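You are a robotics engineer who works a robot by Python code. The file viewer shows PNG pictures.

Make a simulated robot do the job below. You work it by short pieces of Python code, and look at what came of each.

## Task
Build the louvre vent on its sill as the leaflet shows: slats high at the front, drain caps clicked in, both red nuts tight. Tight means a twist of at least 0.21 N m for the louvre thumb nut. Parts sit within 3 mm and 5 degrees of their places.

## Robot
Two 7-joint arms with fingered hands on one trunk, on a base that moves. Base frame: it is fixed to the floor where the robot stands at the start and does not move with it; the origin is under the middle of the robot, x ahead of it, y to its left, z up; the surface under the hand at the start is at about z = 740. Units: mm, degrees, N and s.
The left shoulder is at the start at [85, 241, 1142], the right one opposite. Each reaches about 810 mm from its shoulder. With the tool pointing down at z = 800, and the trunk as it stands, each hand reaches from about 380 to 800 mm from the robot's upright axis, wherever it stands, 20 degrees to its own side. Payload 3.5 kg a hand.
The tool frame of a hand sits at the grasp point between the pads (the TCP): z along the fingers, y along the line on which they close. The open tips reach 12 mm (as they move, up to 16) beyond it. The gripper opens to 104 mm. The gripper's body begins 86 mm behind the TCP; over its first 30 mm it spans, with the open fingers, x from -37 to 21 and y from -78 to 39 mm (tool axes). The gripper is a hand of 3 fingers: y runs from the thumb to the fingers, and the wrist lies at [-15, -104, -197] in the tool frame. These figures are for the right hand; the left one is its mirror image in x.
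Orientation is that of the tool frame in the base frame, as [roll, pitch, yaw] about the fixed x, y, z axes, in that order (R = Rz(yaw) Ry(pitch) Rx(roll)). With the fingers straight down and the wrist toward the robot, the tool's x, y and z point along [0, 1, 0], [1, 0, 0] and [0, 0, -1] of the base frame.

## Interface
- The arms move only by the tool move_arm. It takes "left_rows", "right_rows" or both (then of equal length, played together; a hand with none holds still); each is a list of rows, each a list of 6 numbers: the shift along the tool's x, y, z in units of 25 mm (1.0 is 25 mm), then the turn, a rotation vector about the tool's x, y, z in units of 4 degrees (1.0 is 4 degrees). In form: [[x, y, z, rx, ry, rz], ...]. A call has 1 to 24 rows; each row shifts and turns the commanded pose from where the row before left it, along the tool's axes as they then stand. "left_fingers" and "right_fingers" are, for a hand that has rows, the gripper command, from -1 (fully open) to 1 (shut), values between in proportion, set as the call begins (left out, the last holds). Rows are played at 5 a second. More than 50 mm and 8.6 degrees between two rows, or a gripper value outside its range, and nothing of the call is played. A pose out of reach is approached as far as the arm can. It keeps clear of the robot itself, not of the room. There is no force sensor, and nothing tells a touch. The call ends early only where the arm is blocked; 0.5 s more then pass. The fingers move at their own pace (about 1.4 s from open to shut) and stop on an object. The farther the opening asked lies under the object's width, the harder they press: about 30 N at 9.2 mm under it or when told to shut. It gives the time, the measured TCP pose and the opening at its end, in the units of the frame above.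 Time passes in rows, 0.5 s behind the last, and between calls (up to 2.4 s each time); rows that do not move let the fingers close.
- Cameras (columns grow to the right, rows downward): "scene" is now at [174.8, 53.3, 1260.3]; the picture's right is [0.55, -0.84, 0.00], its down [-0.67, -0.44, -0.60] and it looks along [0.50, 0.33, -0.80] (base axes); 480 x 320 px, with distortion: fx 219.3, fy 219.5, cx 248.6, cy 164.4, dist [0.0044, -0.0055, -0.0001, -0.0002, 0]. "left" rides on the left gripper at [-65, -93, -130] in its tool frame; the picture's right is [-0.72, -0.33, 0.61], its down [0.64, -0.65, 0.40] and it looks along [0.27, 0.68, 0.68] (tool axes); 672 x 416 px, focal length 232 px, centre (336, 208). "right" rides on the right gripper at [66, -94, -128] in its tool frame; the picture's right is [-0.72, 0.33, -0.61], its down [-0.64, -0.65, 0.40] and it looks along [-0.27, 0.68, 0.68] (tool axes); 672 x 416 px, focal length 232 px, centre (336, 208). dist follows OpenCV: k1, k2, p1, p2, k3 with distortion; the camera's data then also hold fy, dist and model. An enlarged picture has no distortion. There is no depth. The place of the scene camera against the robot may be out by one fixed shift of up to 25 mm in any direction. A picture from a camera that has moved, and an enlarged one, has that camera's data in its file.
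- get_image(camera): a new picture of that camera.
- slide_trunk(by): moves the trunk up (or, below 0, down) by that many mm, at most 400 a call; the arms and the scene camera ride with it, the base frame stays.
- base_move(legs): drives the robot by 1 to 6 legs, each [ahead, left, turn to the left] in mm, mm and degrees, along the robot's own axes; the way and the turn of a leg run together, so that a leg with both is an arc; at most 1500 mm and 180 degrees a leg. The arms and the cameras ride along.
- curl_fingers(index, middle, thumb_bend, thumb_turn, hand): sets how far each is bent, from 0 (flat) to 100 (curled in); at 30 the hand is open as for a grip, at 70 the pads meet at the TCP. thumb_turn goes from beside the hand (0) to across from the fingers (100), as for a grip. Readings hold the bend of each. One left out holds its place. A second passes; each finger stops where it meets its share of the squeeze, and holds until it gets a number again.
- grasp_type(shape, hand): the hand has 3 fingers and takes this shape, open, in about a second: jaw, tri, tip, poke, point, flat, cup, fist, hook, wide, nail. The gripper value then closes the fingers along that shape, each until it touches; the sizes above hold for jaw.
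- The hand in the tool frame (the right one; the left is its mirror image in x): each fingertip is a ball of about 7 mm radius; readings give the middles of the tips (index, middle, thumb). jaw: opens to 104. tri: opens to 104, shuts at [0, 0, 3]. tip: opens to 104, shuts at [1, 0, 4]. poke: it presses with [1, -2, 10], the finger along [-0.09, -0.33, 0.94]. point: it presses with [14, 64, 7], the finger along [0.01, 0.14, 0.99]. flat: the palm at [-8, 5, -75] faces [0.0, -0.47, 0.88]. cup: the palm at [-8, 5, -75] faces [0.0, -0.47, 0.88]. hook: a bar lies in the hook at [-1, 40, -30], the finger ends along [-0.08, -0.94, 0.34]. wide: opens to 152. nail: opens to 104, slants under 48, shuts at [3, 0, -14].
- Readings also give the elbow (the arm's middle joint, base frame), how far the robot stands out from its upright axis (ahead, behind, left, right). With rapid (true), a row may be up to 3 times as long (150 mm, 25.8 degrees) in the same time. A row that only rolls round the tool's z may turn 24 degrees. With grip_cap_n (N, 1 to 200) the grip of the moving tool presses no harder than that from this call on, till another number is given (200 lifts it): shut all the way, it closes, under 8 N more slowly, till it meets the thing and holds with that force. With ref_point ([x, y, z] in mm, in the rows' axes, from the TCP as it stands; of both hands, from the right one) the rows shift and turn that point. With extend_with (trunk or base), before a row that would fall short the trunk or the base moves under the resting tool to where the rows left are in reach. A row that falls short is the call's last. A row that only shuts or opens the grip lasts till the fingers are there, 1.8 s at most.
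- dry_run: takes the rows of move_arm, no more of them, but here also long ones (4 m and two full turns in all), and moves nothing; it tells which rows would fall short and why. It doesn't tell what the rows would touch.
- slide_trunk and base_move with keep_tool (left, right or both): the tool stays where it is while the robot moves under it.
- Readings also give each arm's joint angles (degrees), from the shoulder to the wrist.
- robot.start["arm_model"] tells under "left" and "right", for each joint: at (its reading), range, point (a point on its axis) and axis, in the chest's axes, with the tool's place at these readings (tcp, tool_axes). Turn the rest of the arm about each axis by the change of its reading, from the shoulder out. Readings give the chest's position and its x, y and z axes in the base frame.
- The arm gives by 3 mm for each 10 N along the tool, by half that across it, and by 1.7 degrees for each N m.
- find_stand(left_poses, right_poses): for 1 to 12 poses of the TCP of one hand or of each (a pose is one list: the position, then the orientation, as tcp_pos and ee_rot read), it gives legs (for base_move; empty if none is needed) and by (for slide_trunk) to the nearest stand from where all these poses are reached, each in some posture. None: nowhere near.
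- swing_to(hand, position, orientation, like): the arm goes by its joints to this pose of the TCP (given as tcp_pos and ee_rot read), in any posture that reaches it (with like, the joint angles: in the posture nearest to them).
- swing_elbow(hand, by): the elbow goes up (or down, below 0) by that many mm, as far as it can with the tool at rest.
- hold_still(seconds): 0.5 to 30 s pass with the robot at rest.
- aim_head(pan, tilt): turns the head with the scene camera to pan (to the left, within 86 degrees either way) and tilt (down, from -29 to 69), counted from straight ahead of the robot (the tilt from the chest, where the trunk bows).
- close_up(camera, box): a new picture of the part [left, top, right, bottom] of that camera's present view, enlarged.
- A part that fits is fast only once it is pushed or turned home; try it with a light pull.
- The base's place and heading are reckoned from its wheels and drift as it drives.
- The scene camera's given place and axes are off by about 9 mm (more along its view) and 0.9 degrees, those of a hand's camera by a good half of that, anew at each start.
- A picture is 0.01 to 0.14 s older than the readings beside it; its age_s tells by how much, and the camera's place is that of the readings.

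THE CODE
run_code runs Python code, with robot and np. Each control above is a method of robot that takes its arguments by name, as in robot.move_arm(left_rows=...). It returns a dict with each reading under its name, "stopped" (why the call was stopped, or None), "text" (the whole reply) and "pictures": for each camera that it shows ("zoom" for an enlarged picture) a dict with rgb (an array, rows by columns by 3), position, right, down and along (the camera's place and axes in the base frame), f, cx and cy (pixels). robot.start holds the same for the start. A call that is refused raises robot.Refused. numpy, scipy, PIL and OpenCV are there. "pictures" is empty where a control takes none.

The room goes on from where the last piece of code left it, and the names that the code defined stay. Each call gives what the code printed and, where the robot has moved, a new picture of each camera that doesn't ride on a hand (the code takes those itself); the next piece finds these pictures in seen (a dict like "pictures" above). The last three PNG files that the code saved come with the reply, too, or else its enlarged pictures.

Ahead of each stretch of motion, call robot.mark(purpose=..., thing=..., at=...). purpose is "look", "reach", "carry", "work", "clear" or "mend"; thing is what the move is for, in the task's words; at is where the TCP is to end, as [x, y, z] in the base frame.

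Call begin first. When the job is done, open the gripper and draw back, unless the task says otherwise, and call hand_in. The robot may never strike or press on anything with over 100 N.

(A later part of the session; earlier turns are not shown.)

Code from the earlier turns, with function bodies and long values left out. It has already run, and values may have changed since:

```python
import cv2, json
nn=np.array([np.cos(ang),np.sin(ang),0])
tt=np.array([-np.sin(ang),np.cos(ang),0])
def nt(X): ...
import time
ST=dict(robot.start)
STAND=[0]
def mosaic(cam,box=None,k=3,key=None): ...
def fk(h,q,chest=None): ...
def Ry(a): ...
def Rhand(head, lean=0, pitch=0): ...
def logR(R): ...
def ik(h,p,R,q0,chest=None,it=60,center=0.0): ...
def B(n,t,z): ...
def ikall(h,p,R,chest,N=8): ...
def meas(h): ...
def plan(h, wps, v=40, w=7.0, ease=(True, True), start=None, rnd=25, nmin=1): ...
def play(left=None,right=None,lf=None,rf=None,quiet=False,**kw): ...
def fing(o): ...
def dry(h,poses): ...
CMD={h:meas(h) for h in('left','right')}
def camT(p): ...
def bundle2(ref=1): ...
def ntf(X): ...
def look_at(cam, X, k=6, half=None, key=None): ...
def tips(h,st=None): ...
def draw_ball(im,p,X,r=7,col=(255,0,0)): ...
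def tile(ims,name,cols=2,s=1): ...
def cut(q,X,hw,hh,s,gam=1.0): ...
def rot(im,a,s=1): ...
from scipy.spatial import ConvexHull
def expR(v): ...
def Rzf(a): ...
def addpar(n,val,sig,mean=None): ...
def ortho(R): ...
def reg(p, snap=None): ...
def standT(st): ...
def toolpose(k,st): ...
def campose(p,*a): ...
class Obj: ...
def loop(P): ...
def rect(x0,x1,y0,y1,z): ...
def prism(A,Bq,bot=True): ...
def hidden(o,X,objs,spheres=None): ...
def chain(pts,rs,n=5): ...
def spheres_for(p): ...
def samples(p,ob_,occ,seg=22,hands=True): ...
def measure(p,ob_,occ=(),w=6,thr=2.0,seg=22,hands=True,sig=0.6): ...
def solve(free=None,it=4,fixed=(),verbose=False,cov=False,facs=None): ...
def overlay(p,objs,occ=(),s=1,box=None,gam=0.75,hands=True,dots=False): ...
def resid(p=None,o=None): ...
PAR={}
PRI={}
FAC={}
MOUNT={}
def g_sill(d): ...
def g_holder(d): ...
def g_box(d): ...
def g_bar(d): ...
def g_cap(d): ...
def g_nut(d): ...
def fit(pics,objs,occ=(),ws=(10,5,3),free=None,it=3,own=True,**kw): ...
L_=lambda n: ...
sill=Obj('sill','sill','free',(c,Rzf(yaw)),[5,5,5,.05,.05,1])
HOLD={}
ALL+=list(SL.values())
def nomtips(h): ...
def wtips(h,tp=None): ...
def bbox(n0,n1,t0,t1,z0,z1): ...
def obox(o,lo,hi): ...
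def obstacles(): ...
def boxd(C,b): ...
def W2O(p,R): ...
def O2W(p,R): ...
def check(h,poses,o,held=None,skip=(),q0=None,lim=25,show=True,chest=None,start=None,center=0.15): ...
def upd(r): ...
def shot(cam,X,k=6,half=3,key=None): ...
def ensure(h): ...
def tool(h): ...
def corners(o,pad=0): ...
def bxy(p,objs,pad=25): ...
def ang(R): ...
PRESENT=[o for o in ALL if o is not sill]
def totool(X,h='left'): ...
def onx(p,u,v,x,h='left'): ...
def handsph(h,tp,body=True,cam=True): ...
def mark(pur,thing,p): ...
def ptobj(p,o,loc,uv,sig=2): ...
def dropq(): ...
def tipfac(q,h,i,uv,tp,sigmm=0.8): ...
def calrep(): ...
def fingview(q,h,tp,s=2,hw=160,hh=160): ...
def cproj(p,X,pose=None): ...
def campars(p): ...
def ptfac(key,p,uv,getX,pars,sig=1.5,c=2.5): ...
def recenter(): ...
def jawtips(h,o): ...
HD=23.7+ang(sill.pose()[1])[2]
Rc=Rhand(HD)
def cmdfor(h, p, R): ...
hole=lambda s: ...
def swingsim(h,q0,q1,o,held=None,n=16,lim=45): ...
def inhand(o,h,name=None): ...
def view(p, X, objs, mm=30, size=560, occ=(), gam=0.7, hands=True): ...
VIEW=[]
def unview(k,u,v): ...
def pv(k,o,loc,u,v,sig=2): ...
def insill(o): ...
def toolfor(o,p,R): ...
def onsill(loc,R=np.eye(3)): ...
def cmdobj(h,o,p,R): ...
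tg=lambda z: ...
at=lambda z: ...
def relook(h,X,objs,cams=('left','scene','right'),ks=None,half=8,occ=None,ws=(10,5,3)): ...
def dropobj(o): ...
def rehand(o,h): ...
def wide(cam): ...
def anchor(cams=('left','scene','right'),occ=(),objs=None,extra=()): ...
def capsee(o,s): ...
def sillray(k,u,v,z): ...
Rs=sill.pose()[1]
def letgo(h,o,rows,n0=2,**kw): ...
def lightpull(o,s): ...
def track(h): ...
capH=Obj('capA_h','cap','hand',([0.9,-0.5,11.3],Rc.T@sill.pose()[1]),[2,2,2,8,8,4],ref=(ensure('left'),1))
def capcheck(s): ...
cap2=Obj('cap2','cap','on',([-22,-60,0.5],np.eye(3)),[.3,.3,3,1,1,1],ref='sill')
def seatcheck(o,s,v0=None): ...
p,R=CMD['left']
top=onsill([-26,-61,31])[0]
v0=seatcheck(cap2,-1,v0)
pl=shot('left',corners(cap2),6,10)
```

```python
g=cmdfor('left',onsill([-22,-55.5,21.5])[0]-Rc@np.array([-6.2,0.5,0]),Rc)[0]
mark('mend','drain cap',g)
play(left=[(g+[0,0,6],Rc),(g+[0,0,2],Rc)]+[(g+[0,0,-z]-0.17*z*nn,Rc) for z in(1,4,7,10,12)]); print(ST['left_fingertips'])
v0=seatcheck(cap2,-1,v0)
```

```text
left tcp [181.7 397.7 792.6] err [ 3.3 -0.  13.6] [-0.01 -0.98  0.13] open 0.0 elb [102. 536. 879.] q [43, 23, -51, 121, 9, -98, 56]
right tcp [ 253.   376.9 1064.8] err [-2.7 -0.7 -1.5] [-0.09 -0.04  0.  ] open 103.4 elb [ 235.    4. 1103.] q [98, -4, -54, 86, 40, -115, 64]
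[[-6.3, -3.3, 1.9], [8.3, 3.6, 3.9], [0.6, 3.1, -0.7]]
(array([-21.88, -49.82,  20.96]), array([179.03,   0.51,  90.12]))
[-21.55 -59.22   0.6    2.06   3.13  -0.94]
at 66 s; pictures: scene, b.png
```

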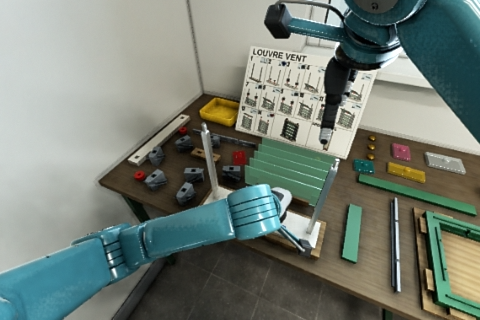

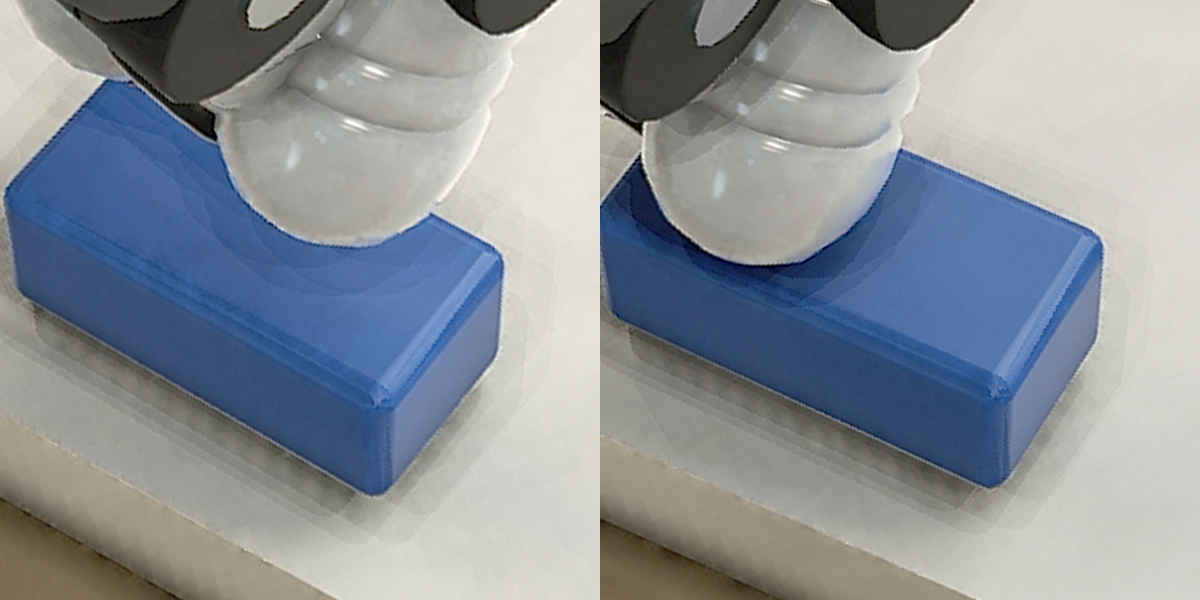

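```python
from scipy.optimize import least_squares
k_=np.arange(120); ph=np.arccos(1-2*(k_+.5)/120); th=np.pi*(1+5**.5)*k_; SPH=np.stack([np.sin(ph)*np.cos(th),np.sin(ph)*np.sin(th),np.cos(ph)],1)
def blue_contour(p,X):
    im=cv2.GaussianBlur(p['rgb'].astype(np.float32),(0,0),0.7); s=(im[...,2]-im[...,0])/(im[...,2]+im[...,0]+30)
    S=cv2.resize(s,None,fx=3,fy=3,interpolation=cv2.INTER_LINEAR); m=(S>0.13).astype(np.uint8)
    cs,_=cv2.findContours(m,cv2.RETR_EXTERNAL,cv2.CHAIN_APPROX_NONE); c0=cproj(p,X)*3
    cs=[c for c in cs if len(c)>100]; c=min(cs,key=lambda c:np.linalg.norm(c[:,0].mean(0)-c0))
    return (c[::8,0]+.5)/3
def sildist(p,U,pose,dims,r):
    a,b,h=dims; V=np.array([[x*(a/2-r),y*(b/2-r),h/2+z*(h/2-r)] for x in(-1,1) for y in(-1,1) for z in(-1,1)])
    X=(V[:,None]+r*SPH[None]).reshape(-1,3)@pose[1].T+pose[0]; uv=cproj(p,X); eq=ConvexHull(uv).equations
    o,R=campose(p); return (U@eq[:,:2].T+eq[:,2]).max(1)*((pose[0]-o)@R[:,2])/p['f']
def silfit(pics,s,fitdims=False,dims=[14,28,10],r=1.0,sig=[.25,.25,3,3,3,1.5]):
    X=onsill([-22,60*s,5])[0]; Us=[blue_contour(p,X) for p in pics]
    def res(x,raw=False):
        pose=onsill(np.array([-22,60*s,0])+x[:3],expR(x[3:6])); d=np.concatenate([sildist(p,U,pose,dims,r) for p,U in zip(pics,Us)])
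        return d
    x=np.array([0,0,.7,0,0,0.])
    for c in(1,.5,.25,.15,.1):
        d=res(x); w=np.where(d<0,np.exp(-(d/c/1.5)**2),1/(1+(d/c/2)**2))**.5
        x=least_squares(lambda x:np.r_[res(x)*w/0.3,x/np.array(sig)],x,diff_step=None,x_scale=1).x
    d=res(x); return x.round(2),'inl %d/%d rms %.2f'%((abs(d)<.2).sum(),len(d),np.sqrt(np.mean(d[abs(d)<.3]**2)))
p1=[f['p'] for k,f in FAC.items() if k[0]=='e' and f['o']=='cap1' and f['p']['cam']!='scene']
for r_ in(.6,1.0,1.4): print(r_,'cap1',silfit(p1,1,r=r_),silfit(p1[:1],1,r=r_))
pl=shot('left',corners(cap2),6,10)
for r_ in(.6,1.0,1.4): print(r_,'cap2',silfit([pl],-1,r=r_))
print([v[0]['snap'] for v in VIEW])
for v in VIEW: print(v[0]['snap'],silfit([v[0]],-1))
```

```text
0.6 cap1 (array([ 0.13,  0.22,  0.44, -0.95, -1.67, -0.4 ]), 'inl 287/468 rms 0.13') (array([ 0.34,  0.11,  0.41, -2.73, -3.66, -1.64]), 'inl 127/180 rms 0.10')
1.0 cap1 (array([ 0.07,  0.15,  0.58, -0.14, -1.19, -0.41]), 'inl 309/468 rms 0.12') (array([-0.05,  0.1 ,  0.65, -1.02, -0.23, -0.96]), 'inl 136/180 rms 0.07')
1.4 cap1 (array([ 0.01,  0.14,  0.73,  0.93, -0.7 , -0.32]), 'inl 292/468 rms 0.15') (array([-0.4 , -0.06,  1.33,  0.45, -0.33, -0.56]), 'inl 135/180 rms 0.12')
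0.6 cap2 (array([ 0.54,  0.32,  0.61, -3.29,  0.08, -3.9 ]), 'inl 131/231 rms 0.13')
1.0 cap2 (array([ 0.12,  0.18,  1.32, -2.82, -1.17, -3.26]), 'inl 151/231 rms 0.08')
1.4 cap2 (array([-0.33,  0.08,  1.91, -1.66, -0.93, -2.25]), 'inl 141/231 rms 0.13')
[33, 34, 35, 36, 36, 37]
33 (array([ 0.12,  0.06,  1.75, -1.55, -1.33, -2.9 ]), 'inl 109/227 rms 0.09')
34 (array([ 0.11,  0.07,  1.78, -1.36, -1.22, -2.87]), 'inl 111/228 rms 0.08')
35 (array([ 0.11,  0.08,  1.75, -1.58, -1.6 , -2.92]), 'inl 110/226 rms 0.09')
36 (array([ 0.03,  0.16,  1.56, -1.75, -2.05, -2.79]), 'inl 131/215 rms 0.08')
36 (array([ 0.03,  0.16,  1.56, -1.77, -2.1 , -2.76]), 'inl 132/216 rms 0.07')
37 (array([ 0.1 ,  0.18,  1.4 , -2.65, -1.29, -3.19]), 'inl 150/230 rms 0.09')
at 66 s; pictures: 781_zoom.png, 782_zoom.png
```

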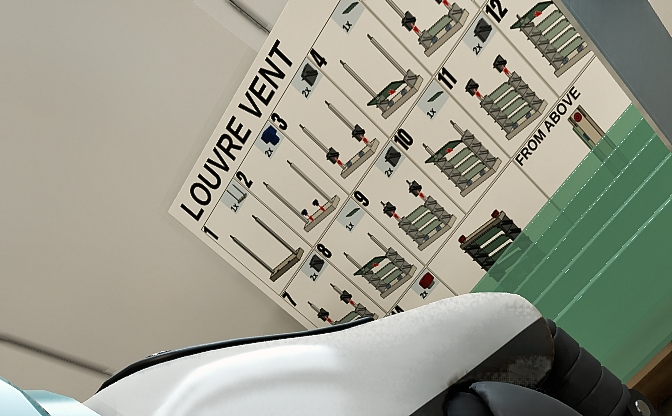

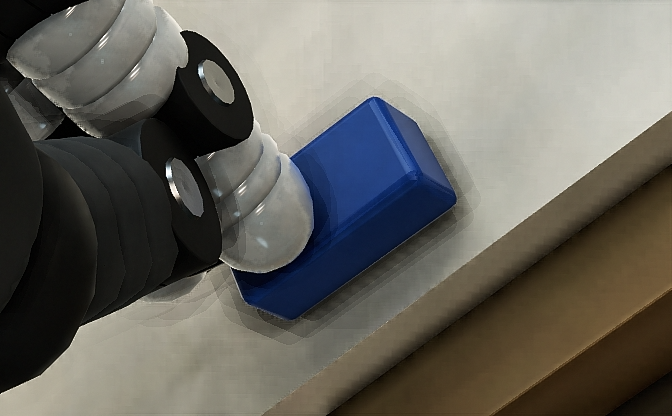

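```python
def lightpull(o,s,off=(0,0,0),lift=4.5):
    gq=onsill([-22,60*s,0])[0]-Rc@np.array([1.5,0,0])-np.array(off); p,R=CMD['left']; Ro=Rc
    top=p.copy(); top[2]=gq[2]; top+=1.5*nn
    mark('work','drain cap',gq+[0,0,11])
    play(left=[(top+[0,0,15],R),(top+[0,0,22],R),(top+[0,0,27],Ro)],quiet=True)
    play(left=[(gq*.6+top*.4+[0,0,28],Ro),(gq+[0,0,26],Ro),(gq+[0,0,21],Ro),(gq+[0,0,15],Ro),(gq+[0,0,10.8],Ro)],lf=fing(23),quiet=True)
    play(left=[CMD['left']]*3,lf=1,grip_cap_n=3,quiet=True)
    play(left=[(gq+[0,0,10.8+lift*z],Ro) for z in(.3,.65,1)])
    pl=shot('left',corners(o),6,10); anchor(('left',),[o],extra=[pl]); track('left'); print(insill(tool('left')),ST['left_fingertips'],silfit([pl],s))
    tile([view(pl,onsill([-22,60*s-3,6])[0],[],18,600,gam=.55)],'b.png',1)
lightpull(cap2,-1,(1.2,-.2,0))
```

```text
left tcp [186.9 386.7 783.7] err [ 1.1 -0.8 -1.5] [0.11 0.26 0.13] open 9.4 elb [105. 526. 870.] q [44, 21, -52, 119, 8, -99, 56]
right tcp [ 256.   376.1 1065.2] err [ 0.3 -1.5 -1.1] [-0.13  0.05 -0.  ] open 103.4 elb [ 238.    0. 1106.] q [98, -4, -54, 86, 40, -115, 64]
true-cmd [ 1.71 -0.47 -2.7   0.04  0.23 -0.03]
(array([-21.64, -61.95,  12.6 ]), array([-179.82,   -0.15,   89.97])) [[-6.2, 11.3, 3.7], [12.0, 12.0, 5.2], [-0.2, -13.9, 3.2]] (array([-0.08,  0.22,  1.86, -0.56, -1.18, -1.99]), 'inl 108/194 rms 0.09')
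at 71 s; pictures: scene, b.png
```

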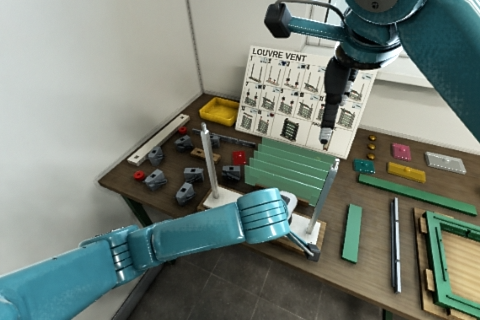

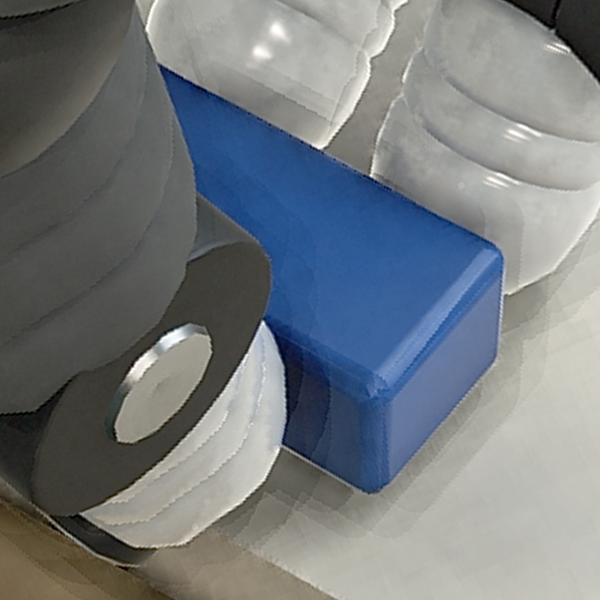

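```python
p,R=CMD['left']
play(left=[(p+[0,0,2],R),(p+[0,0,4],R)])
pl=shot('left',corners(cap2),6,10); anchor(('left',),[cap2],extra=[pl]); track('left'); print(insill(tool('left')),ST['left_fingertips'],silfit([pl],-1))
tile([view(pl,onsill([-22,-63,6])[0],[],18,600,gam=.55)],'b.png',1)
```

```text
left tcp [187.1 386.5 791.5] err [ 1.3 -1.   2.3] [ 0.   -0.    0.13] open 9.5 elb [108. 525. 881.] q [45, 21, -53, 120, 9, -100, 57]
right tcp [ 255.6  376.2 1065.4] err [-0.1 -1.4 -0.9] [-0.09 -0.04  0.  ] open 103.4 elb [ 238.    0. 1106.] q [98, -4, -54, 86, 40, -115, 64]
true-cmd [ 1.97 -0.67  1.12  0.   -0.06 -0.03]
(array([-21.48, -62.25,  20.42]), array([179.92,  -0.  ,  89.96])) [[-5.5, 8.2, 3.9], [10.7, 10.3, 3.5], [-0.4, -11.1, 2.4]] (array([-0.05,  0.29,  1.5 , -1.48, -1.3 , -1.98]), 'inl 94/156 rms 0.11')
at 72 s; pictures: scene, b.png
```

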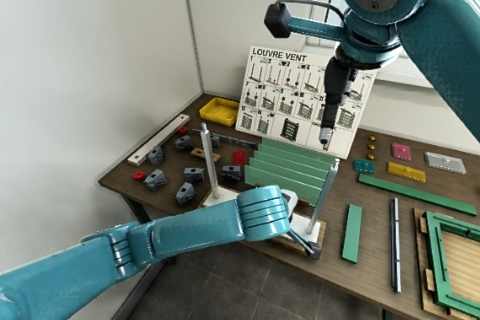

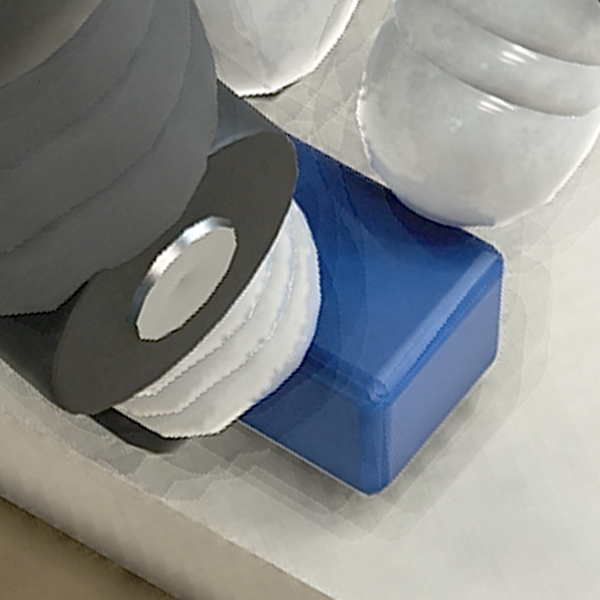

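```python
PAR[cap2.pn][:]=[-22,-59.9,1.3,-1,-1.2,-2]; dropobj(cap2); ALL.append(cap2); PRESENT.append(cap2); dropobj(capH)
def campose_at(h,p,R):
    m,Rm=MOUNT[h]; cal=PAR['cal_'+h]; return p+R@(m+cal[3:6]),R@Rm@expR(cal[:3])
def vis(h,p,R,X,o=104):
    c,Rc_=campose_at(h,p,R); Y=(X-c)@Rc_; uv=np.stack([336+232.4*Y[:,0]/Y[:,2],208+232.4*Y[:,1]/Y[:,2]],1)
    C,r=handsph(h,jawtips(h,o),True,False); hid=hidden(c,X,[],(p+C@R.T,r+3))
    return [('(%d,%d)'%tuple(u) if 0<u[0]<672 and 0<u[1]<416 and y>0 else 'out')+('H' if hh else '') for u,y,hh in zip(uv,Y[:,2],hid)]
X=np.array([onsill(x)[0] for x in([0,-128,290],[0,-128,225],[-30,-112,35],[0,128,290],[0,128,225],[-30,112,35],[0,0,0])])
for hd,pos,pit in((60,(300,-10,960),0),(45,(300,-10,960),10),(30,(330,-10,980),10),(20,(330,-20,980),20),(45,(330,-20,1000),20),(60,(350,-20,1000),15)):
    p=B(*pos);R=Rhand(HD+hd,0,pit); print(hd,pos,pit,vis('right',p,R,X),nt(campose_at('right',p,R)[0]))
def hgrasp(h,pose,kind,lean):
    # tool pose for a holder at 'pose'
    p,R=pose; s=1 if h=='right' else -1
    if kind=='end':
        Rt=R@Rhand(180,lean); return p+R@np.array([0,0,29.])-Rt@np.array([-1.6*s,0,3.3]),Rt
    Rt=R@Rhand(90 if kind=='side' else -90,lean); return p+R@np.array([-13.5,0,32.5])-Rt@np.array([-2.0*s,0,3.3]),Rt
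HP=41.7
def seat(side,lev,dz=0): return onsill([0,128*side,HP*lev+dz],Rzf(180))
def evalpose(name,h,pr,o,skip=(),chest=None):
    sols=ikall(h,*W2O(*pr),chest,6)
    sols=[s for s in sols if s[1][1]<100 and abs(s[1][4])<125]
    if not sols: print(name,'NO IK'); return
    print(name,end=': '); check(h,[W2O(*pr)],o,skip=skip,q0=sols[0][1],start=W2O(*pr),lim=20,chest=chest)
for n,kind,ls in(('h5','end',(-35,)),('h6','end',(-30,35)),('h7','end',(35,)),('h1','end',(35,)),('h3','end',(-30,0,30)),('h4','side',(-28,)),('h2','side',(-28,))):
    for l in ls: evalpose('%s %s %d'%(n,kind,l),'left',hgrasp('left',HOLD[n].pose(),kind,l),66 if kind=='end' else 36,(n,))
for side,kind,l in((1,'end',-30),(1,'end',35),(-1,'end',-35),(-1,'end',-30),(-1,'end',35),(1,'side',-28),(-1,'side',-28)):
    for dz in(0,250): evalpose('post%d %s %d z%d'%(side,kind,l,dz),'left',hgrasp('left',seat(side,0,dz),kind,l),60 if kind=='end' else 30,('h5','h4'))
```

```text
60 (300, -10, 960) 0 ['(409,0)', '(361,58)', '(267,139)', 'out', 'out', '(272,58)', '(277,114)'] [ 208.  -51. 1087.]
45 (300, -10, 960) 10 ['out', '(301,49)', '(208,146)', 'out', 'out', '(188,53)', '(208,116)'] [ 185.  -41. 1071.]
30 (330, -10, 980) 10 ['out', '(209,16)', '(123,147)', 'out', 'out', '(60,16)', '(116,102)'] [ 211.  -10. 1091.]
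20 (330, -20, 980) 20 ['out', '(144,2)', '(32,161)', 'out', 'out', 'out', '(10,109)'] [ 197.   -5. 1071.]
45 (330, -20, 1000) 20 ['(275,33)', '(243,84)', '(151,176)', 'out', 'out', '(137,87)', '(158,147)'] [ 203.  -63. 1091.]
60 (350, -20, 1000) 15 ['(312,47)', '(280,93)', '(198,171)', 'out', '(268,27)', '(209,100)', '(213,150)'] [ 243.  -87. 1101.]
h5 end -35: left 1 rows; ikerr 0.0; margin 44 (j4 row 0); q [4, 51, 8, 100, 82, -54, 8] elb [-60, 676, 922]; h4_rib 1(finger,0), h4 4(finger,0), table 16(finger,0)
h6 end -30: left 1 rows; ikerr 0.0; margin 44 (j6 row 0); q [20, 53, 8, 72, 92, -71, -22] elb [-9, 684, 941]; wall 13(forearm,0), table 16(finger,0)
h6 end 35: left 1 rows; ikerr 0.0; margin 29 (j4 row 0); q [15, 65, -22, 115, 13, -67, 25] elb [-27, 708, 976]; table 17(finger,0)
h7 end 35: left 1 rows; ikerr 0.0; margin 43 (j6 row 0); q [58, 56, -56, 81, 18, -72, 36] elb [84, 676, 992]; h1 14(finger,0), table 17(finger,0), h1_rib 20(finger,0)
h1 end 35: left 1 rows; ikerr 0.0; margin 68 (j4 row 0); q [51, 46, -34, 70, 31, -46, -18] elb [96, 645, 955]; h2 10(finger,0), h2_rib 17(finger,0), table 17(finger,0)
h3 end -30 NO IK
h3 end 0: left 1 rows; ikerr 0.0; margin 41 (j6 row 0); q [64, 37, -42, 61, 86, -74, -62] elb [150, 605, 973]; slat1 1(finger,0), slat2 1(finger,0)
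h3 end 30: left 1 rows; ikerr 0.0; margin 50 (j4 row 0); q [47, 49, -42, 94, 64, -47, -52] elb [78, 654, 950]; slat1 -10(finger,0), postL 2(wrist,0), slat2 4(finger,0), table 17(finger,0)
h4 side -28: left 1 rows; ikerr 0.0; margin 45 (j4 row 0); q [28, 70, -32, 99, 57, -35, 57] elb [-4, 717, 1005]; h5 6(thumb,0), h5_rib 9(thumb,0)
h2 side -28 NO IK
post1 end -30 z0: left 1 rows; ikerr 0.0; margin 32 (j4 row 0); q [24, 62, -23, 112, 65, -46, 39] elb [-5, 701, 970]; sill 17(finger,0), postL 18(finger,0)
post1 end -30 z250: left 1 rows; ikerr 0.0; margin 28 (j4 row 0); q [77, 73, -39, 116, 90, -71, 50] elb [43, 722, 1087]; 
post1 end 35 z0: left 1 rows; ikerr 0.0; margin 20 (j6 row 0); q [24, 4, -17, 119, -32, -95, -7] elb [24, 450, 821]; sill 17(finger,0)
post1 end 35 z250: left 1 rows; ikerr 0.0; margin 6 (j6 row 0); q [125, 45, -94, 121, 63, -109, 55] elb [155, 630, 1201]; otherhand -2(wrist,0)
post-1 end -35 z0: left 1 rows; ikerr 0.0; margin 29 (j4 row 0); q [42, 28, -49, 115, 25, -64, 72] elb [91, 561, 880]; sill 16(finger,0)
post-1 end -35 z250: left 1 rows; ikerr 0.0; margin 23 (j4 row 0); q [97, 36, -65, 121, 63, -76, 95] elb [197, 596, 1102]; otherhand -35(wrist,0)
post-1 end -30 z0: left 1 rows; ikerr 0.0; margin 29 (j4 row 0); q [46, 27, -53, 115, 24, -69, 73] elb [106, 556, 889]; sill 17(finger,0), postR 18(finger,0)
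post-1 end -30 z250: left 1 rows; ikerr 0.0; margin 25 (j4 row 0); q [113, 37, -81, 119, -111, 70, -82] elb [192, 596, 1163]; otherhand -42(wrist,0)
post-1 end 35 z0: left 1 rows; ikerr 0.0; margin 11 (j2 row 0); q [106, -12, -122, 84, -118, 94, -90] elb [227, 350, 1114]; sill 17(finger,0)
post-1 end 35 z250: left 1 rows; ikerr 0.0; margin 8 (j6 row 0); q [131, -5, -100, 86, 79, -107, 71] elb [200, 385, 1252]; otherhand -42(forearm,0)
post1 side -28 z0: left 1 rows; ikerr 0.0; margin 17 (j6 row 0); q [87, 32, -87, 38, -54, 98, 103] elb [200, 573, 1041]; postL 9(finger,0)
post1 side -28 z250 NO IK
post-1 side -28 z0: left 1 rows; ikerr 0.0; margin 31 (j2 row 0); q [86, 8, -85, 42, -57, 81, 126] elb [229, 449, 1030]; postL 5(forearm,0), postR 8(finger,0)
post-1 side -28 z250: left 1 rows; ikerr 0.0; margin 22 (j6 row 0); q [115, 9, -93, 46, -35, 93, 141] elb [232, 459, 1178]; otherhand -29(body,0)
at 72 s; pictures: none, as the robot has not moved
```

```python
def toO(pr): return W2O(*pr)
h5=HOLD['h5']; G=hgrasp('left',h5.pose(),'end',-35)
p,R=CMD['left']
pL=plan('left',[(p+[0,0,25],R),(B(300,350,838),Rhand(HD,-20)),(B(272,440,840),Rhand(HD,-33)),(B(275,510,838),G[1]),(G[0]+[0,0,55],G[1]),(G[0]+[0,0,22],G[1])])+[(G[0]+[0,0,7],G[1]),G]
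PARK=(B(350,-20,1000),Rhand(HD+60,0,15))
pR=plan('right',[(B(370,130,1075),Rhand(HD+25,0,7)),PARK])
check('left',pL,63,skip=('h5',)); check('right',pR,104); print(dry('left',pL)); print(dry('right',pR))
```

```text
left 14 rows; ikerr 0.0; margin 8 (j4 row 4); q [9, 74, -18, 100, 103, -29, 7] elb [-39, 728, 1021]; h4_rib 1(finger,13), h4 4(finger,13), postL 14(finger,6), table 16(finger,13), sill 17(finger,0)
right 11 rows; ikerr 0.2; margin 11 (j6 row 0); q [76, 66, -47, 112, 103, -62, -19] elb [71, -308, 1065]; 
every row is in reach
left fingertips at the last pose, as now bent (base frame): [[86.0, 641.0, 774.0], [81.0, 654.0, 764.0], [66.0, 638.0, 772.0]]
every row is in reach
right fingertips at the last pose, as now bent (base frame): [[330.0, 179.0, 1012.0], [347.0, 178.0, 1011.0], [322.0, 65.0, 982.0]]
at 72 s; pictures: scene
```

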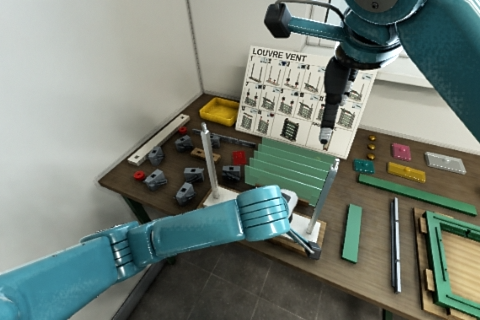

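```python
mark('reach','slat holder',G[0])
play(left=pL,right=pR,lf=fing(61),grip_cap_n=16)
play(left=[CMD['left']]*3,lf=1,grip_cap_n=16,quiet=True); print(ST['left_opening'],ST['left_fingertips'])
def take(o,h,name):
    # object now rides with the hand
    tp,tR=tool(h); p,R=o.pose()
    if o in PRESENT: PRESENT.remove(o)
    if o in ALL: ALL.remove(o)
    return Obj(name,o.geo,'hand',(tR.T@(p-tp),tR.T@R),[2,2,2,4,4,3],ref=(ensure(h),STAND[0]))
pw=wide('left'); fit([pw],[o for o in ALL if o is not h5],[h5],ws=(6,3),free=[pw['d']],seg=30); track('left')
Hh=take(h5,'left','h5_h'); pl=shot('left',corners(Hh),5,6); ps_=shot('scene',corners(Hh),6,6); fit([ps_,wide('scene')],[sill,HOLD['h4'],HOLD['h3']],ALL+[Hh],ws=(6,3),free=[ps_['d']])
fit([pl,ps_],[Hh],ALL,ws=(12,6,3),seg=14); print(PAR[Hh.pn],ntf(Hh.pose()[0]),ang(Hh.pose()[1]),resid(o=Hh.name))
tile([view(p_,Hh.pose()[0]+[0,0,22],[Hh],45,600) for p_ in(pl,ps_)],'b.png',2)
```

```text
left tcp [ 75.  643.  773.1] err [-0.1 -1.8  0.4] [ 0.22  0.01 -0.12] open 60.3 elb [-58. 698. 951.] q [3, 58, 2, 100, 86, -46, 9]
right tcp [ 327.   122.7 1000.3] err [-1.5  0.3  0.3] [-0.09  0.11  0.03] open 103.4 elb [  75. -298. 1039.] q [67, 62, -35, 112, 98, -67, -18]
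45.8 [[-6.0, 30.3, 3.5], [10.5, 30.0, 3.5], [-0.4, -31.0, 3.3]]
true-cmd [ 0.76 -0.82 -0.36  0.25  0.03 -0.07]
[19.44 -0.19 26.1  -0.59 -0.33 -0.28] [328.2 560.3 739.8] [  -0.59   -0.33 -178.7 ] ['left_44/h5_h n100 med0.49 in85%', 'scene_44/h5_h n51 med0.35 in90%']
at 76 s; pictures: scene, b.png
```

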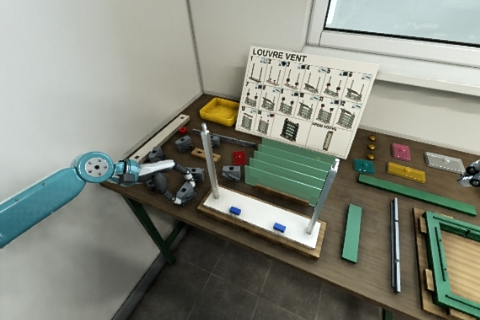

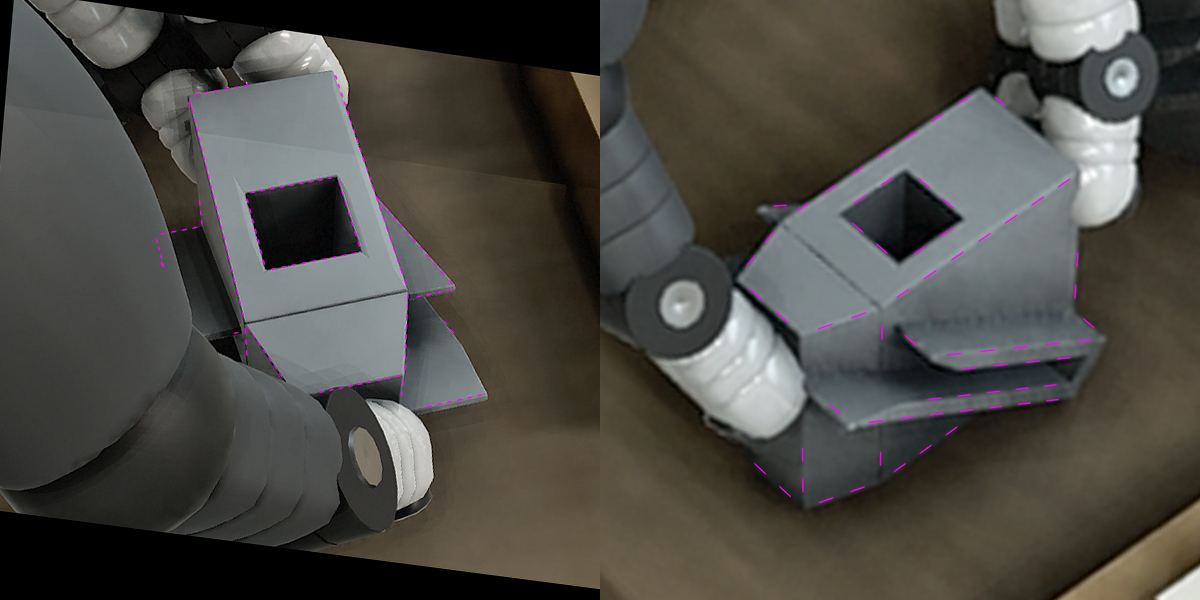

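```python
def heldpts(o):
    v=PAR[o.pn]; Rl=o.R0@expR(v[3:]); V=np.vstack([np.array(x,float) for x in o.g()['parts']])
    if o.geo in('slat','bar'):
        d=PAR['g_'+o.geo]; V=np.array([[x*d[0]/2,y,z*d[2]] for x in(-1,1) for y in np.linspace(-d[1]/2,d[1]/2,31) for z in(0,.33,.66,1)])
    return V@Rl.T+v[:3]
def go(h,path,o,held=None,skip=(),f=None,other=None,minclear=0,**kw):
    q,best=check(h,path,o,held,skip); t=dry(h,path)
    bad={k:v for k,v in best.items() if v[0]<minclear}
    if not t.startswith('every') or bad: print(t,bad); raise RuntimeError('not played')
    a={h:path,h[0]+'f':f}; 
    if other: a.update(other)
    return play(**a,quiet=True,**kw)
def st1(h): p,R=meas(h); print(h,'read-cmd',(p-CMD[h][0]).round(1),np.degrees(logR(R@CMD[h][1].T)).round(2),'open',ST[h+'_opening'],'elb',nt(np.array(ST[h+'_elbow'])),'q',np.round(ST[h+'_joint angles']).astype(int).tolist())
T=toolfor(Hh,*seat(-1,0,252)); p,R=CMD['left']
path=[(p+[0,0,4],R),(p+[0,0,16],R)]; path+=plan('left',[(p+[0,0,70],R),(B(320,565,1010),T[1]),(B(330,480,1090),T[1]),(T[0]+[0,0,30]+40*tt,T[1]),(T[0]+[0,0,8],T[1])],start=path[-1],ease=(False,True),v=45)+[T]
mark('carry','slat holder',toolfor(Hh,*seat(-1,0))[0])
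go('left',path,50,heldpts(Hh),skip=('table','h4')); st1('left')
def holdsee(o,h,side,lev=0,cams=('left','scene','right'),show=True,ws=(12,6,3),mm=50,extra=None):
    rehand(o,h); X=np.vstack([corners(o),onsill([0,128*side,205])[0]] if insill(o)[0][2]>200 else [corners(o)])
    ps=[shot(c,X,6 if c!=h else 4,6) for c in cams]; pw=[wide(c) if c!='scene' else reg(mosaic('scene',[170,100,350,258],4)) for c in cams]
    fit(ps+pw,[sill]+[x for x in ALL if x.kind=='on' and x.geo=='holder']+list(extra or []),ALL+[o],ws=(8,4,3),free=[p['d'] for p in ps],seg=30); track(h)
    fit(ps,[o],ALL,ws=ws,seg=14); print('in hand',PAR[o.pn],'in sill',insill(o),resid(o=o.name))
    if show: tile([view(p_,o.pose()[0]+[0,0,10],[o,sill],mm,480) for p_ in ps],'b.png',3)
    return ps
ps=holdsee(Hh,'left',-1)
```

```text
left 18 rows; ikerr 0.0; margin 2 (j2 row 16); q [-37, 145, 62, 121, 72, -39, 113] elb [144, 592, 1275]; postR 12(held,17), postL 23(held,8)
left read-cmd [ 0.  -1.2 -0.3] [ 0.04  0.08 -0.06] open 45.0 elb [ 139.  590. 1282.] q [-35, 146, 60, 121, 73, -37, 114]
true-cmd [ 2.33 -0.86 -1.47  0.1  -0.07  0.  ]
in hand [18.79 -0.6  24.92 -0.12  0.09  0.42] in sill (array([   1.45, -129.52,  251.87]), array([   0.42,    0.52, -179.29])) ['left_45/h5_h n84 med0.85 in56%', 'scene_45/h5_h n54 med0.35 in89%', 'right_45/h5_h n195 med0.62 in72%']
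at 80 s; pictures: scene, b.png
```

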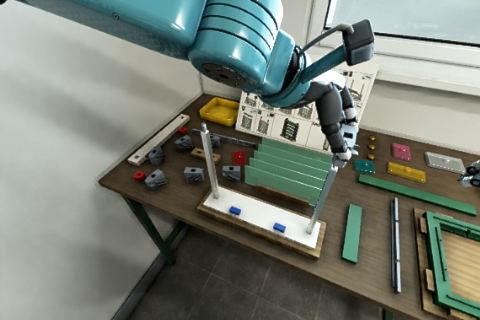

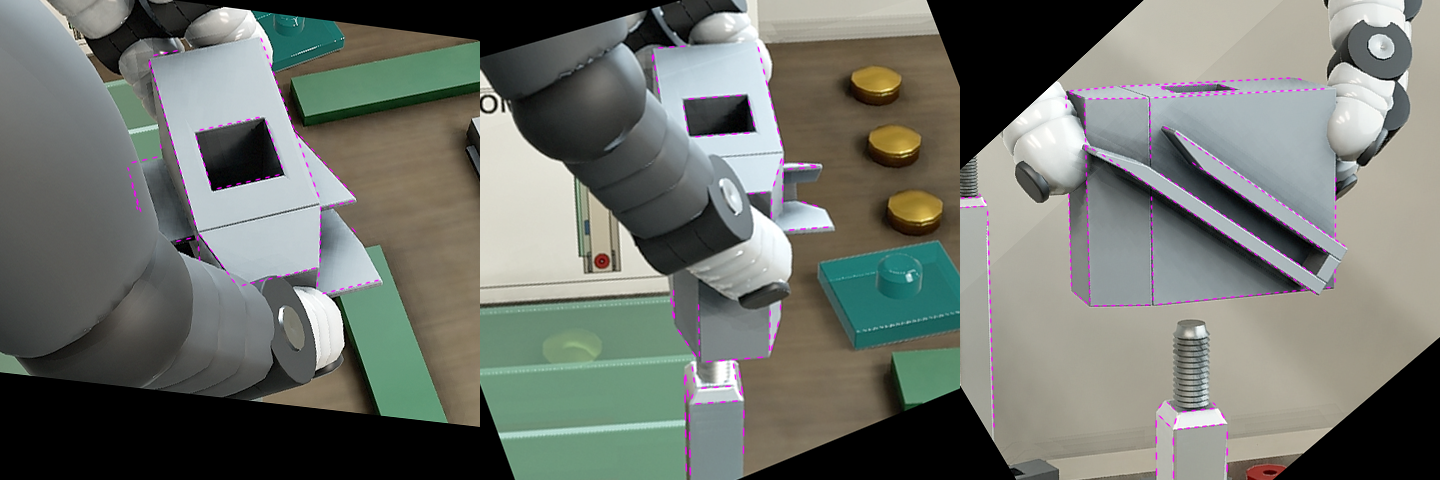

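```python
p,R=CMD['left']
down=[(p-[0,0,z],R) for z in np.linspace(20,250,12)]
check('left',down,50); print(dry('left',down))
q0=np.array(ST['left_joint angles'])
def family(h,p,R,q,steps=40,chest=None):
    out=[]
    for sg in(1,-1):
        qq=np.array(q,float); prev=None
        for i in range(steps):
            P,Rr,pts,axs=fk(h,qq,chest); J=np.r_[np.cross(axs,P-pts).T,200*axs.T]; nv=np.linalg.svd(J)[2][-1]
            if prev is None: nv=nv*sg
            elif nv@prev<0: nv=-nv
            prev=nv; qq,e,pts=ik(h,p,R,qq+nv*8,chest,it=10)
            if e>1 or (out and abs(qq-out[-1][0]).max()<1): break
            out.append((qq.copy(),pts[3]))
    return sorted(out,key=lambda x:x[1][2])
for dz in(40,):
    pp=p+[0,0,dz]; qs=ik('left',pp,R,q0)[0]
    fam=family('left',pp,R,ik('left',pp,R,[97,36,-65,121,63,-76,95])[0])
    for q1,el in fam[::3]:
        P=np.array([fk('left',qs*(1-s)+q1*s)[0] for s in np.linspace(0,1,15)]); d=P-pp
        print(q1.round(),nt(el),'dev',np.linalg.norm(d,axis=1).max().round(),'dz',d[:,2].min().round(),nt(d[7]))
```

```text
left 12 rows; ikerr 44.3; margin 2 (j2 row 6); q [-64, 145, 45, 120, 9, -32, 151] elb [195, 595, 1154]; sill 18(finger,11), postR 18(thumb,11)
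left hand would fall short: row 10, 11, 12 (row 10: joint 1, 2 at its end (1 is at the shoulder); short by 19.0 mm and 0.0 degrees; another posture of the arm reaches the last pose; with extend_with the robot looks for a place from which the rows are in reach)
left fingertips at the last pose, as now bent (base frame): [[264.0, 339.0, 806.0], [259.0, 352.0, 796.0], [205.0, 320.0, 803.0]]
[  75.    7.  -26.  118.   44. -112.   72.] [218. 464. 997.] dev 422.0 dz -91.0 [ 27. 420. -34.]
[  82.   18.  -36.  118.   54. -102.   81.] [ 220.  517. 1031.] dev 401.0 dz -65.0 [ 31. 399. -16.]
[ 91.  28. -48. 118.  62. -91.  89.] [ 214.  560. 1076.] dev 387.0 dz -40.0 [ 35. 382.   1.]
[106.  36. -67. 118.  70. -75.  95.] [ 197.  595. 1142.] dev 376.0 dz -11.0 [ 39. 366.  19.]
[119.  39. -83. 118.  74. -64.  99.] [ 179.  606. 1190.] dev 372.0 dz -0.0 [ 41. 356.  30.]
[133.  39. -98. 118.  79. -53. 102.] [ 159.  606. 1238.] dev 368.0 dz -0.0 [ 45. 343.  39.]
[ 146.   36. -114.  118.   83.  -42.  105.] [ 135.  594. 1284.] dev 362.0 dz -0.0 [ 49. 323.  48.]
[ 158.   30. -128.  118.   89.  -30.  106.] [ 107.  570. 1328.] dev 357.0 dz -0.0 [ 53. 294.  58.]
[ 168.   21. -141.  118.   97.  -17.  105.] [  79.  532. 1364.] dev 345.0 dz -0.0 [ 54. 255.  71.]
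at 80 s; pictures: scene
```

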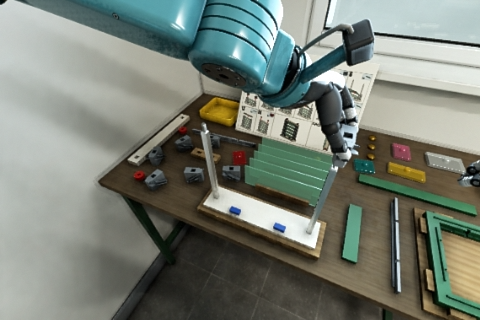

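```python
print(len(FAC))
def prune(keep):
    for k in [k for k,f in FAC.items() if k[0]=='e' and not keep(f['p']['snap'])]: FAC.pop(k)
prune(lambda s:s in(2,3,4,5,23,24,44,45))
for k in [k for k,f in FAC.items() if k[0]=='e' and f['o'] in('capB','capA','cap1') and f['p']['snap']>5]: FAC.pop(k)
PRI['g_holder']=(PAR['g_holder'].copy(),np.array([.3]*5+[.7,.2,1,1,.5,.5,.5,1.5,1.5,1.5]))
t0=time.time(); sd=solve(it=3,cov=True); 
for p_ in ps: measure(p_,Hh,ALL,w=4,seg=14); measure(p_,sill,ALL+[Hh],w=4,seg=20)
sd=solve(it=3,cov=True); print(time.time()-t0); calrep(); print(PAR['g_holder'],PAR['g_sill']); print(PAR[Hh.pn],insill(Hh),resid(o=Hh.name)); track('left')
def chest_now(dz=0):
    p=np.array(ST['chest position']); R=ortho(np.array(ST['chest axes']).T); hd=ST['robot x, y, heading'][2]
    return p+Rzf(hd)@np.array([-0.4*dz,0,dz]),R@Ry(-0.055*dz)
for dz in(-70,-100):
    q,_=check('left',[(p-[0,0,z],R) for z in np.linspace(20,70,3)],50,show=False)
    check('left',[(p-[0,0,z],R) for z in np.linspace(70-dz,252,6)],50,q0=q,chest=chest_now(dz))
tile([view(ps[2],Hh.pose()[0]+[0,0,10],[Hh,sill],42,900)],'b.png',1)
```

```text
530
14.323792934417725
cal_scene [ 0.29  0.09  0.46  1.35 -3.12  2.73  3.95  2.24 22.55] [0.05 0.06 0.06 1.48 3.22 3.6  1.6  1.54 4.63]
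cal_left [ 0.19 -0.18  0.36  3.28  1.   -0.43] [0.05 0.05 0.05 0.38 0.45 0.59]
cal_right [-0.36  0.28  0.56 -7.62 10.84  1.27] [0.07 0.06 0.06 0.44 0.55 0.64]
zt [739.65] [0.61]
tipoff [-0.11 -0.06  0.14  0.13 -0.16  1.14] [0.24 0.28 0.54 0.35 0.53 0.85]
d_left_45 [ 0.48 -0.14  1.31  0.01 -0.07  0.02] [0.39 0.36 0.35 0.05 0.05 0.07]
d_scene_45 [ 0.39  0.16  0.   -0.01 -0.01 -0.05] [0.48 0.44 0.43 0.05 0.06 0.06]
d_right_45 [ 0.42  0.41 -0.42 -0.03  0.01 -0.03] [0.5  0.48 0.39 0.06 0.06 0.05]
[ 25.99  25.9   13.88  10.96   7.02  41.8    6.54  35.19  21.06   3.06   5.2   18.96 -26.81  18.33  28.67] [299.98  70.08   9.97 256.01  12.03 222.79   3.08   9.03  60.02 -21.91  16.     8.98 328.05  95.8   14.   239.  ]
[19.28 -0.43 26.24 -0.18 -0.03  0.33] (array([   1.49, -129.54,  251.73]), array([   0.3 ,    0.36, -179.24])) ['left_45/h5_h n84 med0.28 in85%', 'scene_45/h5_h n56 med0.16 in91%', 'right_45/h5_h n196 med0.43 in85%']
true-cmd [ 1.48 -0.88 -0.43  0.1  -0.02  0.07]
left 6 rows; ikerr 0.0; margin 2 (j1 row 5); q [-64, 145, 60, 128, 25, -48, 137] elb [226, 593, 1072]; sill 16(finger,5), postR 18(thumb,5)
left 6 rows; ikerr 0.0; margin 3 (j2 row 5); q [-58, 144, 62, 132, 30, -50, 136] elb [232, 597, 1062]; sill 16(finger,5), postR 18(thumb,5)
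at 80 s; pictures: b.png
```

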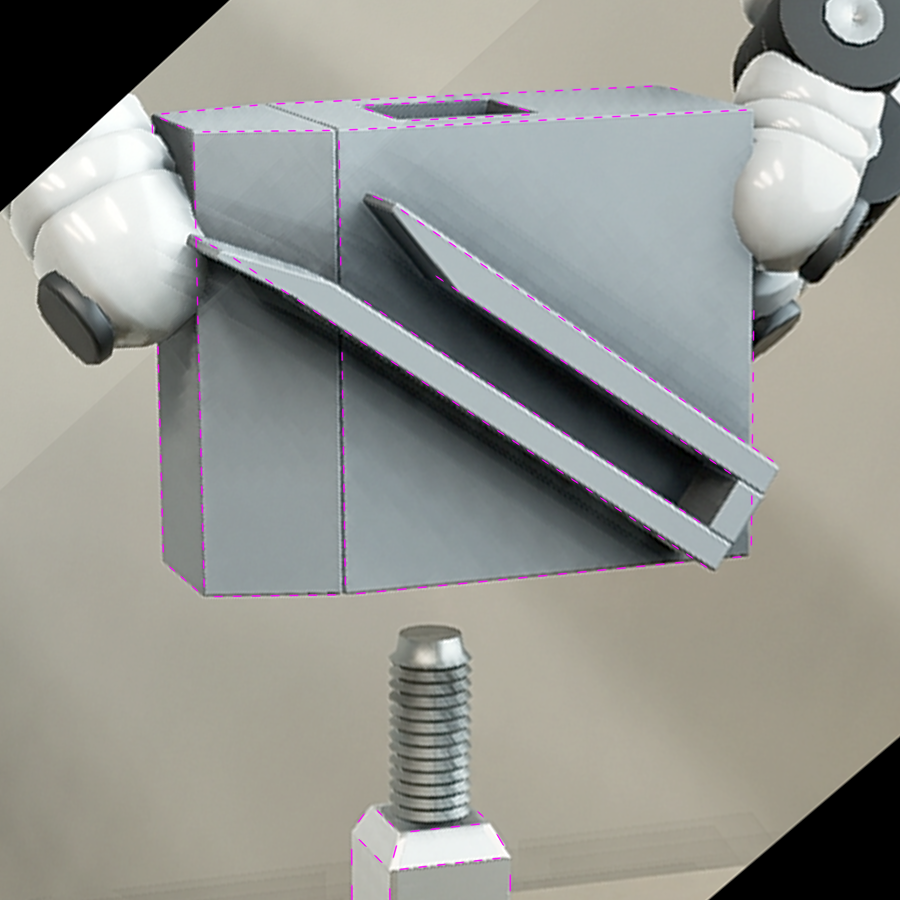

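```python
HP=42.0; PAR['g_sill'][15]=244; PRI['g_sill'][0][15]=244; PRI['g_sill'][1][15]=1e-4
g=cmdobj('left',Hh,*seat(-1,0,0)); at=lambda z:(g[0]+[0,0,z],g[1])
play(left=[at(z) for z in(250,246,240,233,227,222,216)],quiet=True); st1('left')
ps=holdsee(Hh,'left',-1,cams=('left','right'))
```

```text
left read-cmd [ 1.4 -1.3  0.9] [-0.13  0.23  0.09] open 45.0 elb [ 162.  596. 1244.] q [-44, 143, 65, 123, 65, -41, 115]
true-cmd [ 1.2  -0.85  0.75 -0.06  0.14  0.03]
in hand [18.96 -0.41 25.73 -0.05  0.21  0.43] in sill (array([  -0.46, -128.08,  217.79]), array([   0.21,    0.03, -179.94])) ['left_46/h5_h n84 med0.58 in73%', 'right_46/h5_h n175 med0.50 in86%']
at 82 s; pictures: scene, b.png
```

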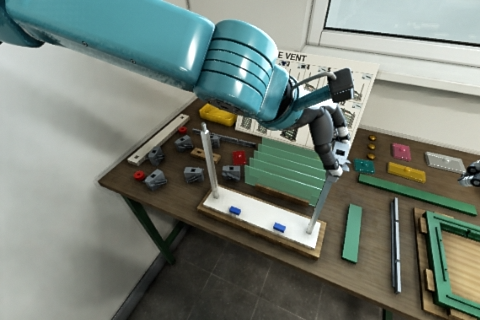

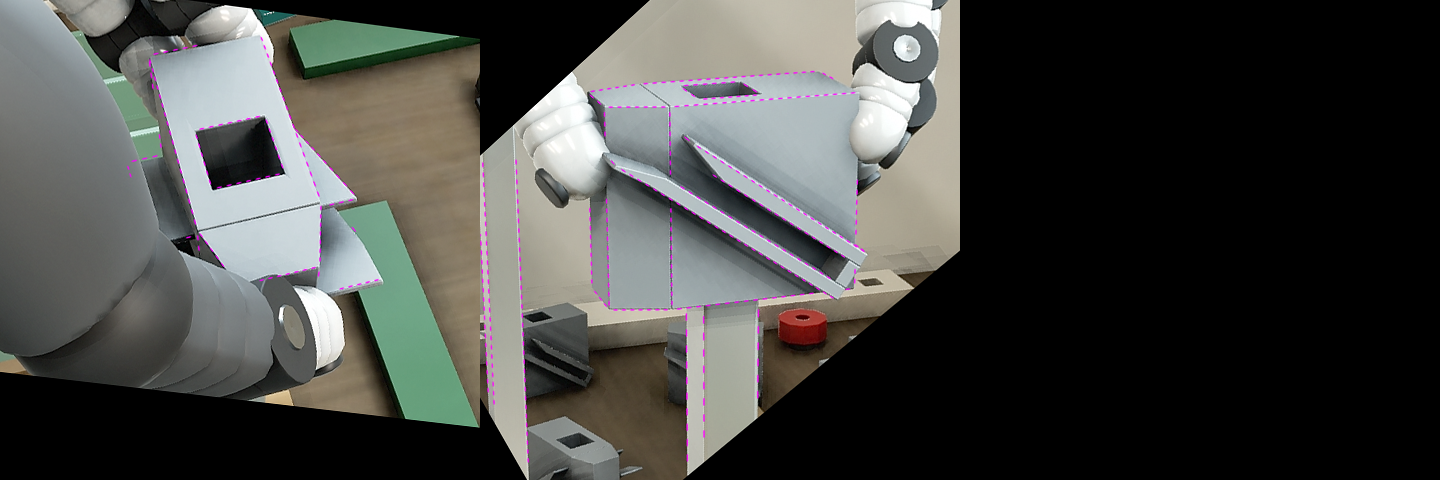

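```python
play(left=[at(z) for z in(208,194,178,166)],quiet=True); st1('left')
def trunk(by,**kw):
    z0={h:ST[h+'_tcp_pos'][2] for h in CMD}
    r=upd(robot.slide_trunk(by=by,**kw))
    if r['stopped']: print('STOPPED',r['stopped'],r['text'])
    keep=kw.get('keep_tool')
    for h in CMD:
        if keep not in(h,'both'): CMD[h]=(CMD[h][0]+[0,0,by],CMD[h][1])
        st1(h)
    print('chest',ST['chest position'],np.degrees(np.arcsin(-ST['chest axes'][0][2])).round(1),ST['trunk travel left (down, up)'])
trunk(-100)
print(dry('left',[at(z) for z in(56,40,24,10,3,0)]))
```

```text
left read-cmd [ 0.5 -1.   0.1] [-0.16  0.31  0.03] open 45.0 elb [ 177.  595. 1211.] q [-52, 144, 63, 124, 52, -42, 123]
left read-cmd [ 0.5 -0.   1.9] [-0.13  0.23  0.09] open 45.1 elb [ 208.  592. 1138.] q [-39, 144, 59, 133, 46, -44, 134]
right read-cmd [-0.1 -0.5 -1.2] [-0.02 -0.2  -0.07] open 103.4 elb [ 100. -302.  914.] q [60, 61, -19, 122, 96, -72, -13]
chest [-119.1, 165.0, 1017.2] 19.0 [-110.0, 644.0]
every row is in reach
left fingertips at the last pose, as now bent (base frame): [[262.0, 338.0, 803.0], [257.0, 351.0, 794.0], [203.0, 320.0, 801.0]]
at 85 s; pictures: scene
```

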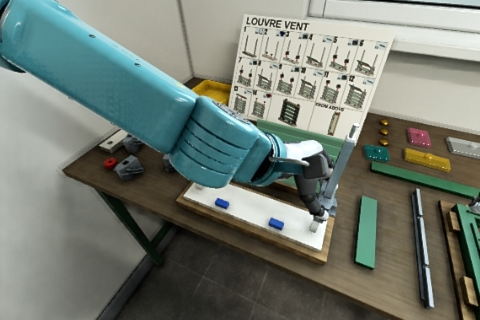

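```python
play(left=[at(z) for z in(58,42,26,12,4,0,-1)],quiet=True); st1('left')
ps=holdsee(Hh,'left',-1,cams=('left','right'))
if abs(insill(Hh)[0][2])<2:
    p,R=CMD['left']; mark('clear','slat holder',p+R@[0,0,-60]+[0,0,100])
    letgo('left',66,[(p+R@np.array([0,0,-d]),R) for d in(8,28,50,60)],quiet=True); dropobj(Hh)
    def placed(name,side,lev):
        o=Obj(name,'holder','on',([0,128*side,HP*lev],Rzf(180)),[.4,.4,.4,.5,.5,1.5],ref='sill'); ALL.append(o); PRESENT.append(o); return o
    R1=placed('R1',-1,0)
    trunk(100)
```

```text
left read-cmd [ 0.2 -0.9  0.5] [-0.13  0.23  0.09] open 45.1 elb [ 233.  593. 1071.] q [-53, 144, 59, 132, 31, -48, 137]
true-cmd [ 1.32 -1.17  0.53 -0.12  0.17  0.03]
in hand [19.33 -0.6  25.73 -0.69  0.09  0.5 ] in sill (array([  -0.57, -127.94,    0.35]), array([  -0.39,   -0.14, -179.87])) ['left_49/h5_h n68 med0.78 in71%', 'right_49/h5_h n122 med0.34 in85%']
left read-cmd [ 0.9 -1.3 -0. ] [0.18 0.01 0.02] open 66.5 elb [ 161.  611. 1227.] q [-47, 141, 52, 126, 45, -35, 127]
right read-cmd [-0.7 -0.5 -1.7] [-0.01 -0.1   0.03] open 103.4 elb [  91. -280. 1002.] q [59, 54, -21, 112, 92, -77, -17]
chest [-155.0, 149.0, 1114.5] 12.2 [-210.0, 544.0]
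at 91 s; pictures: scene, b.png
```

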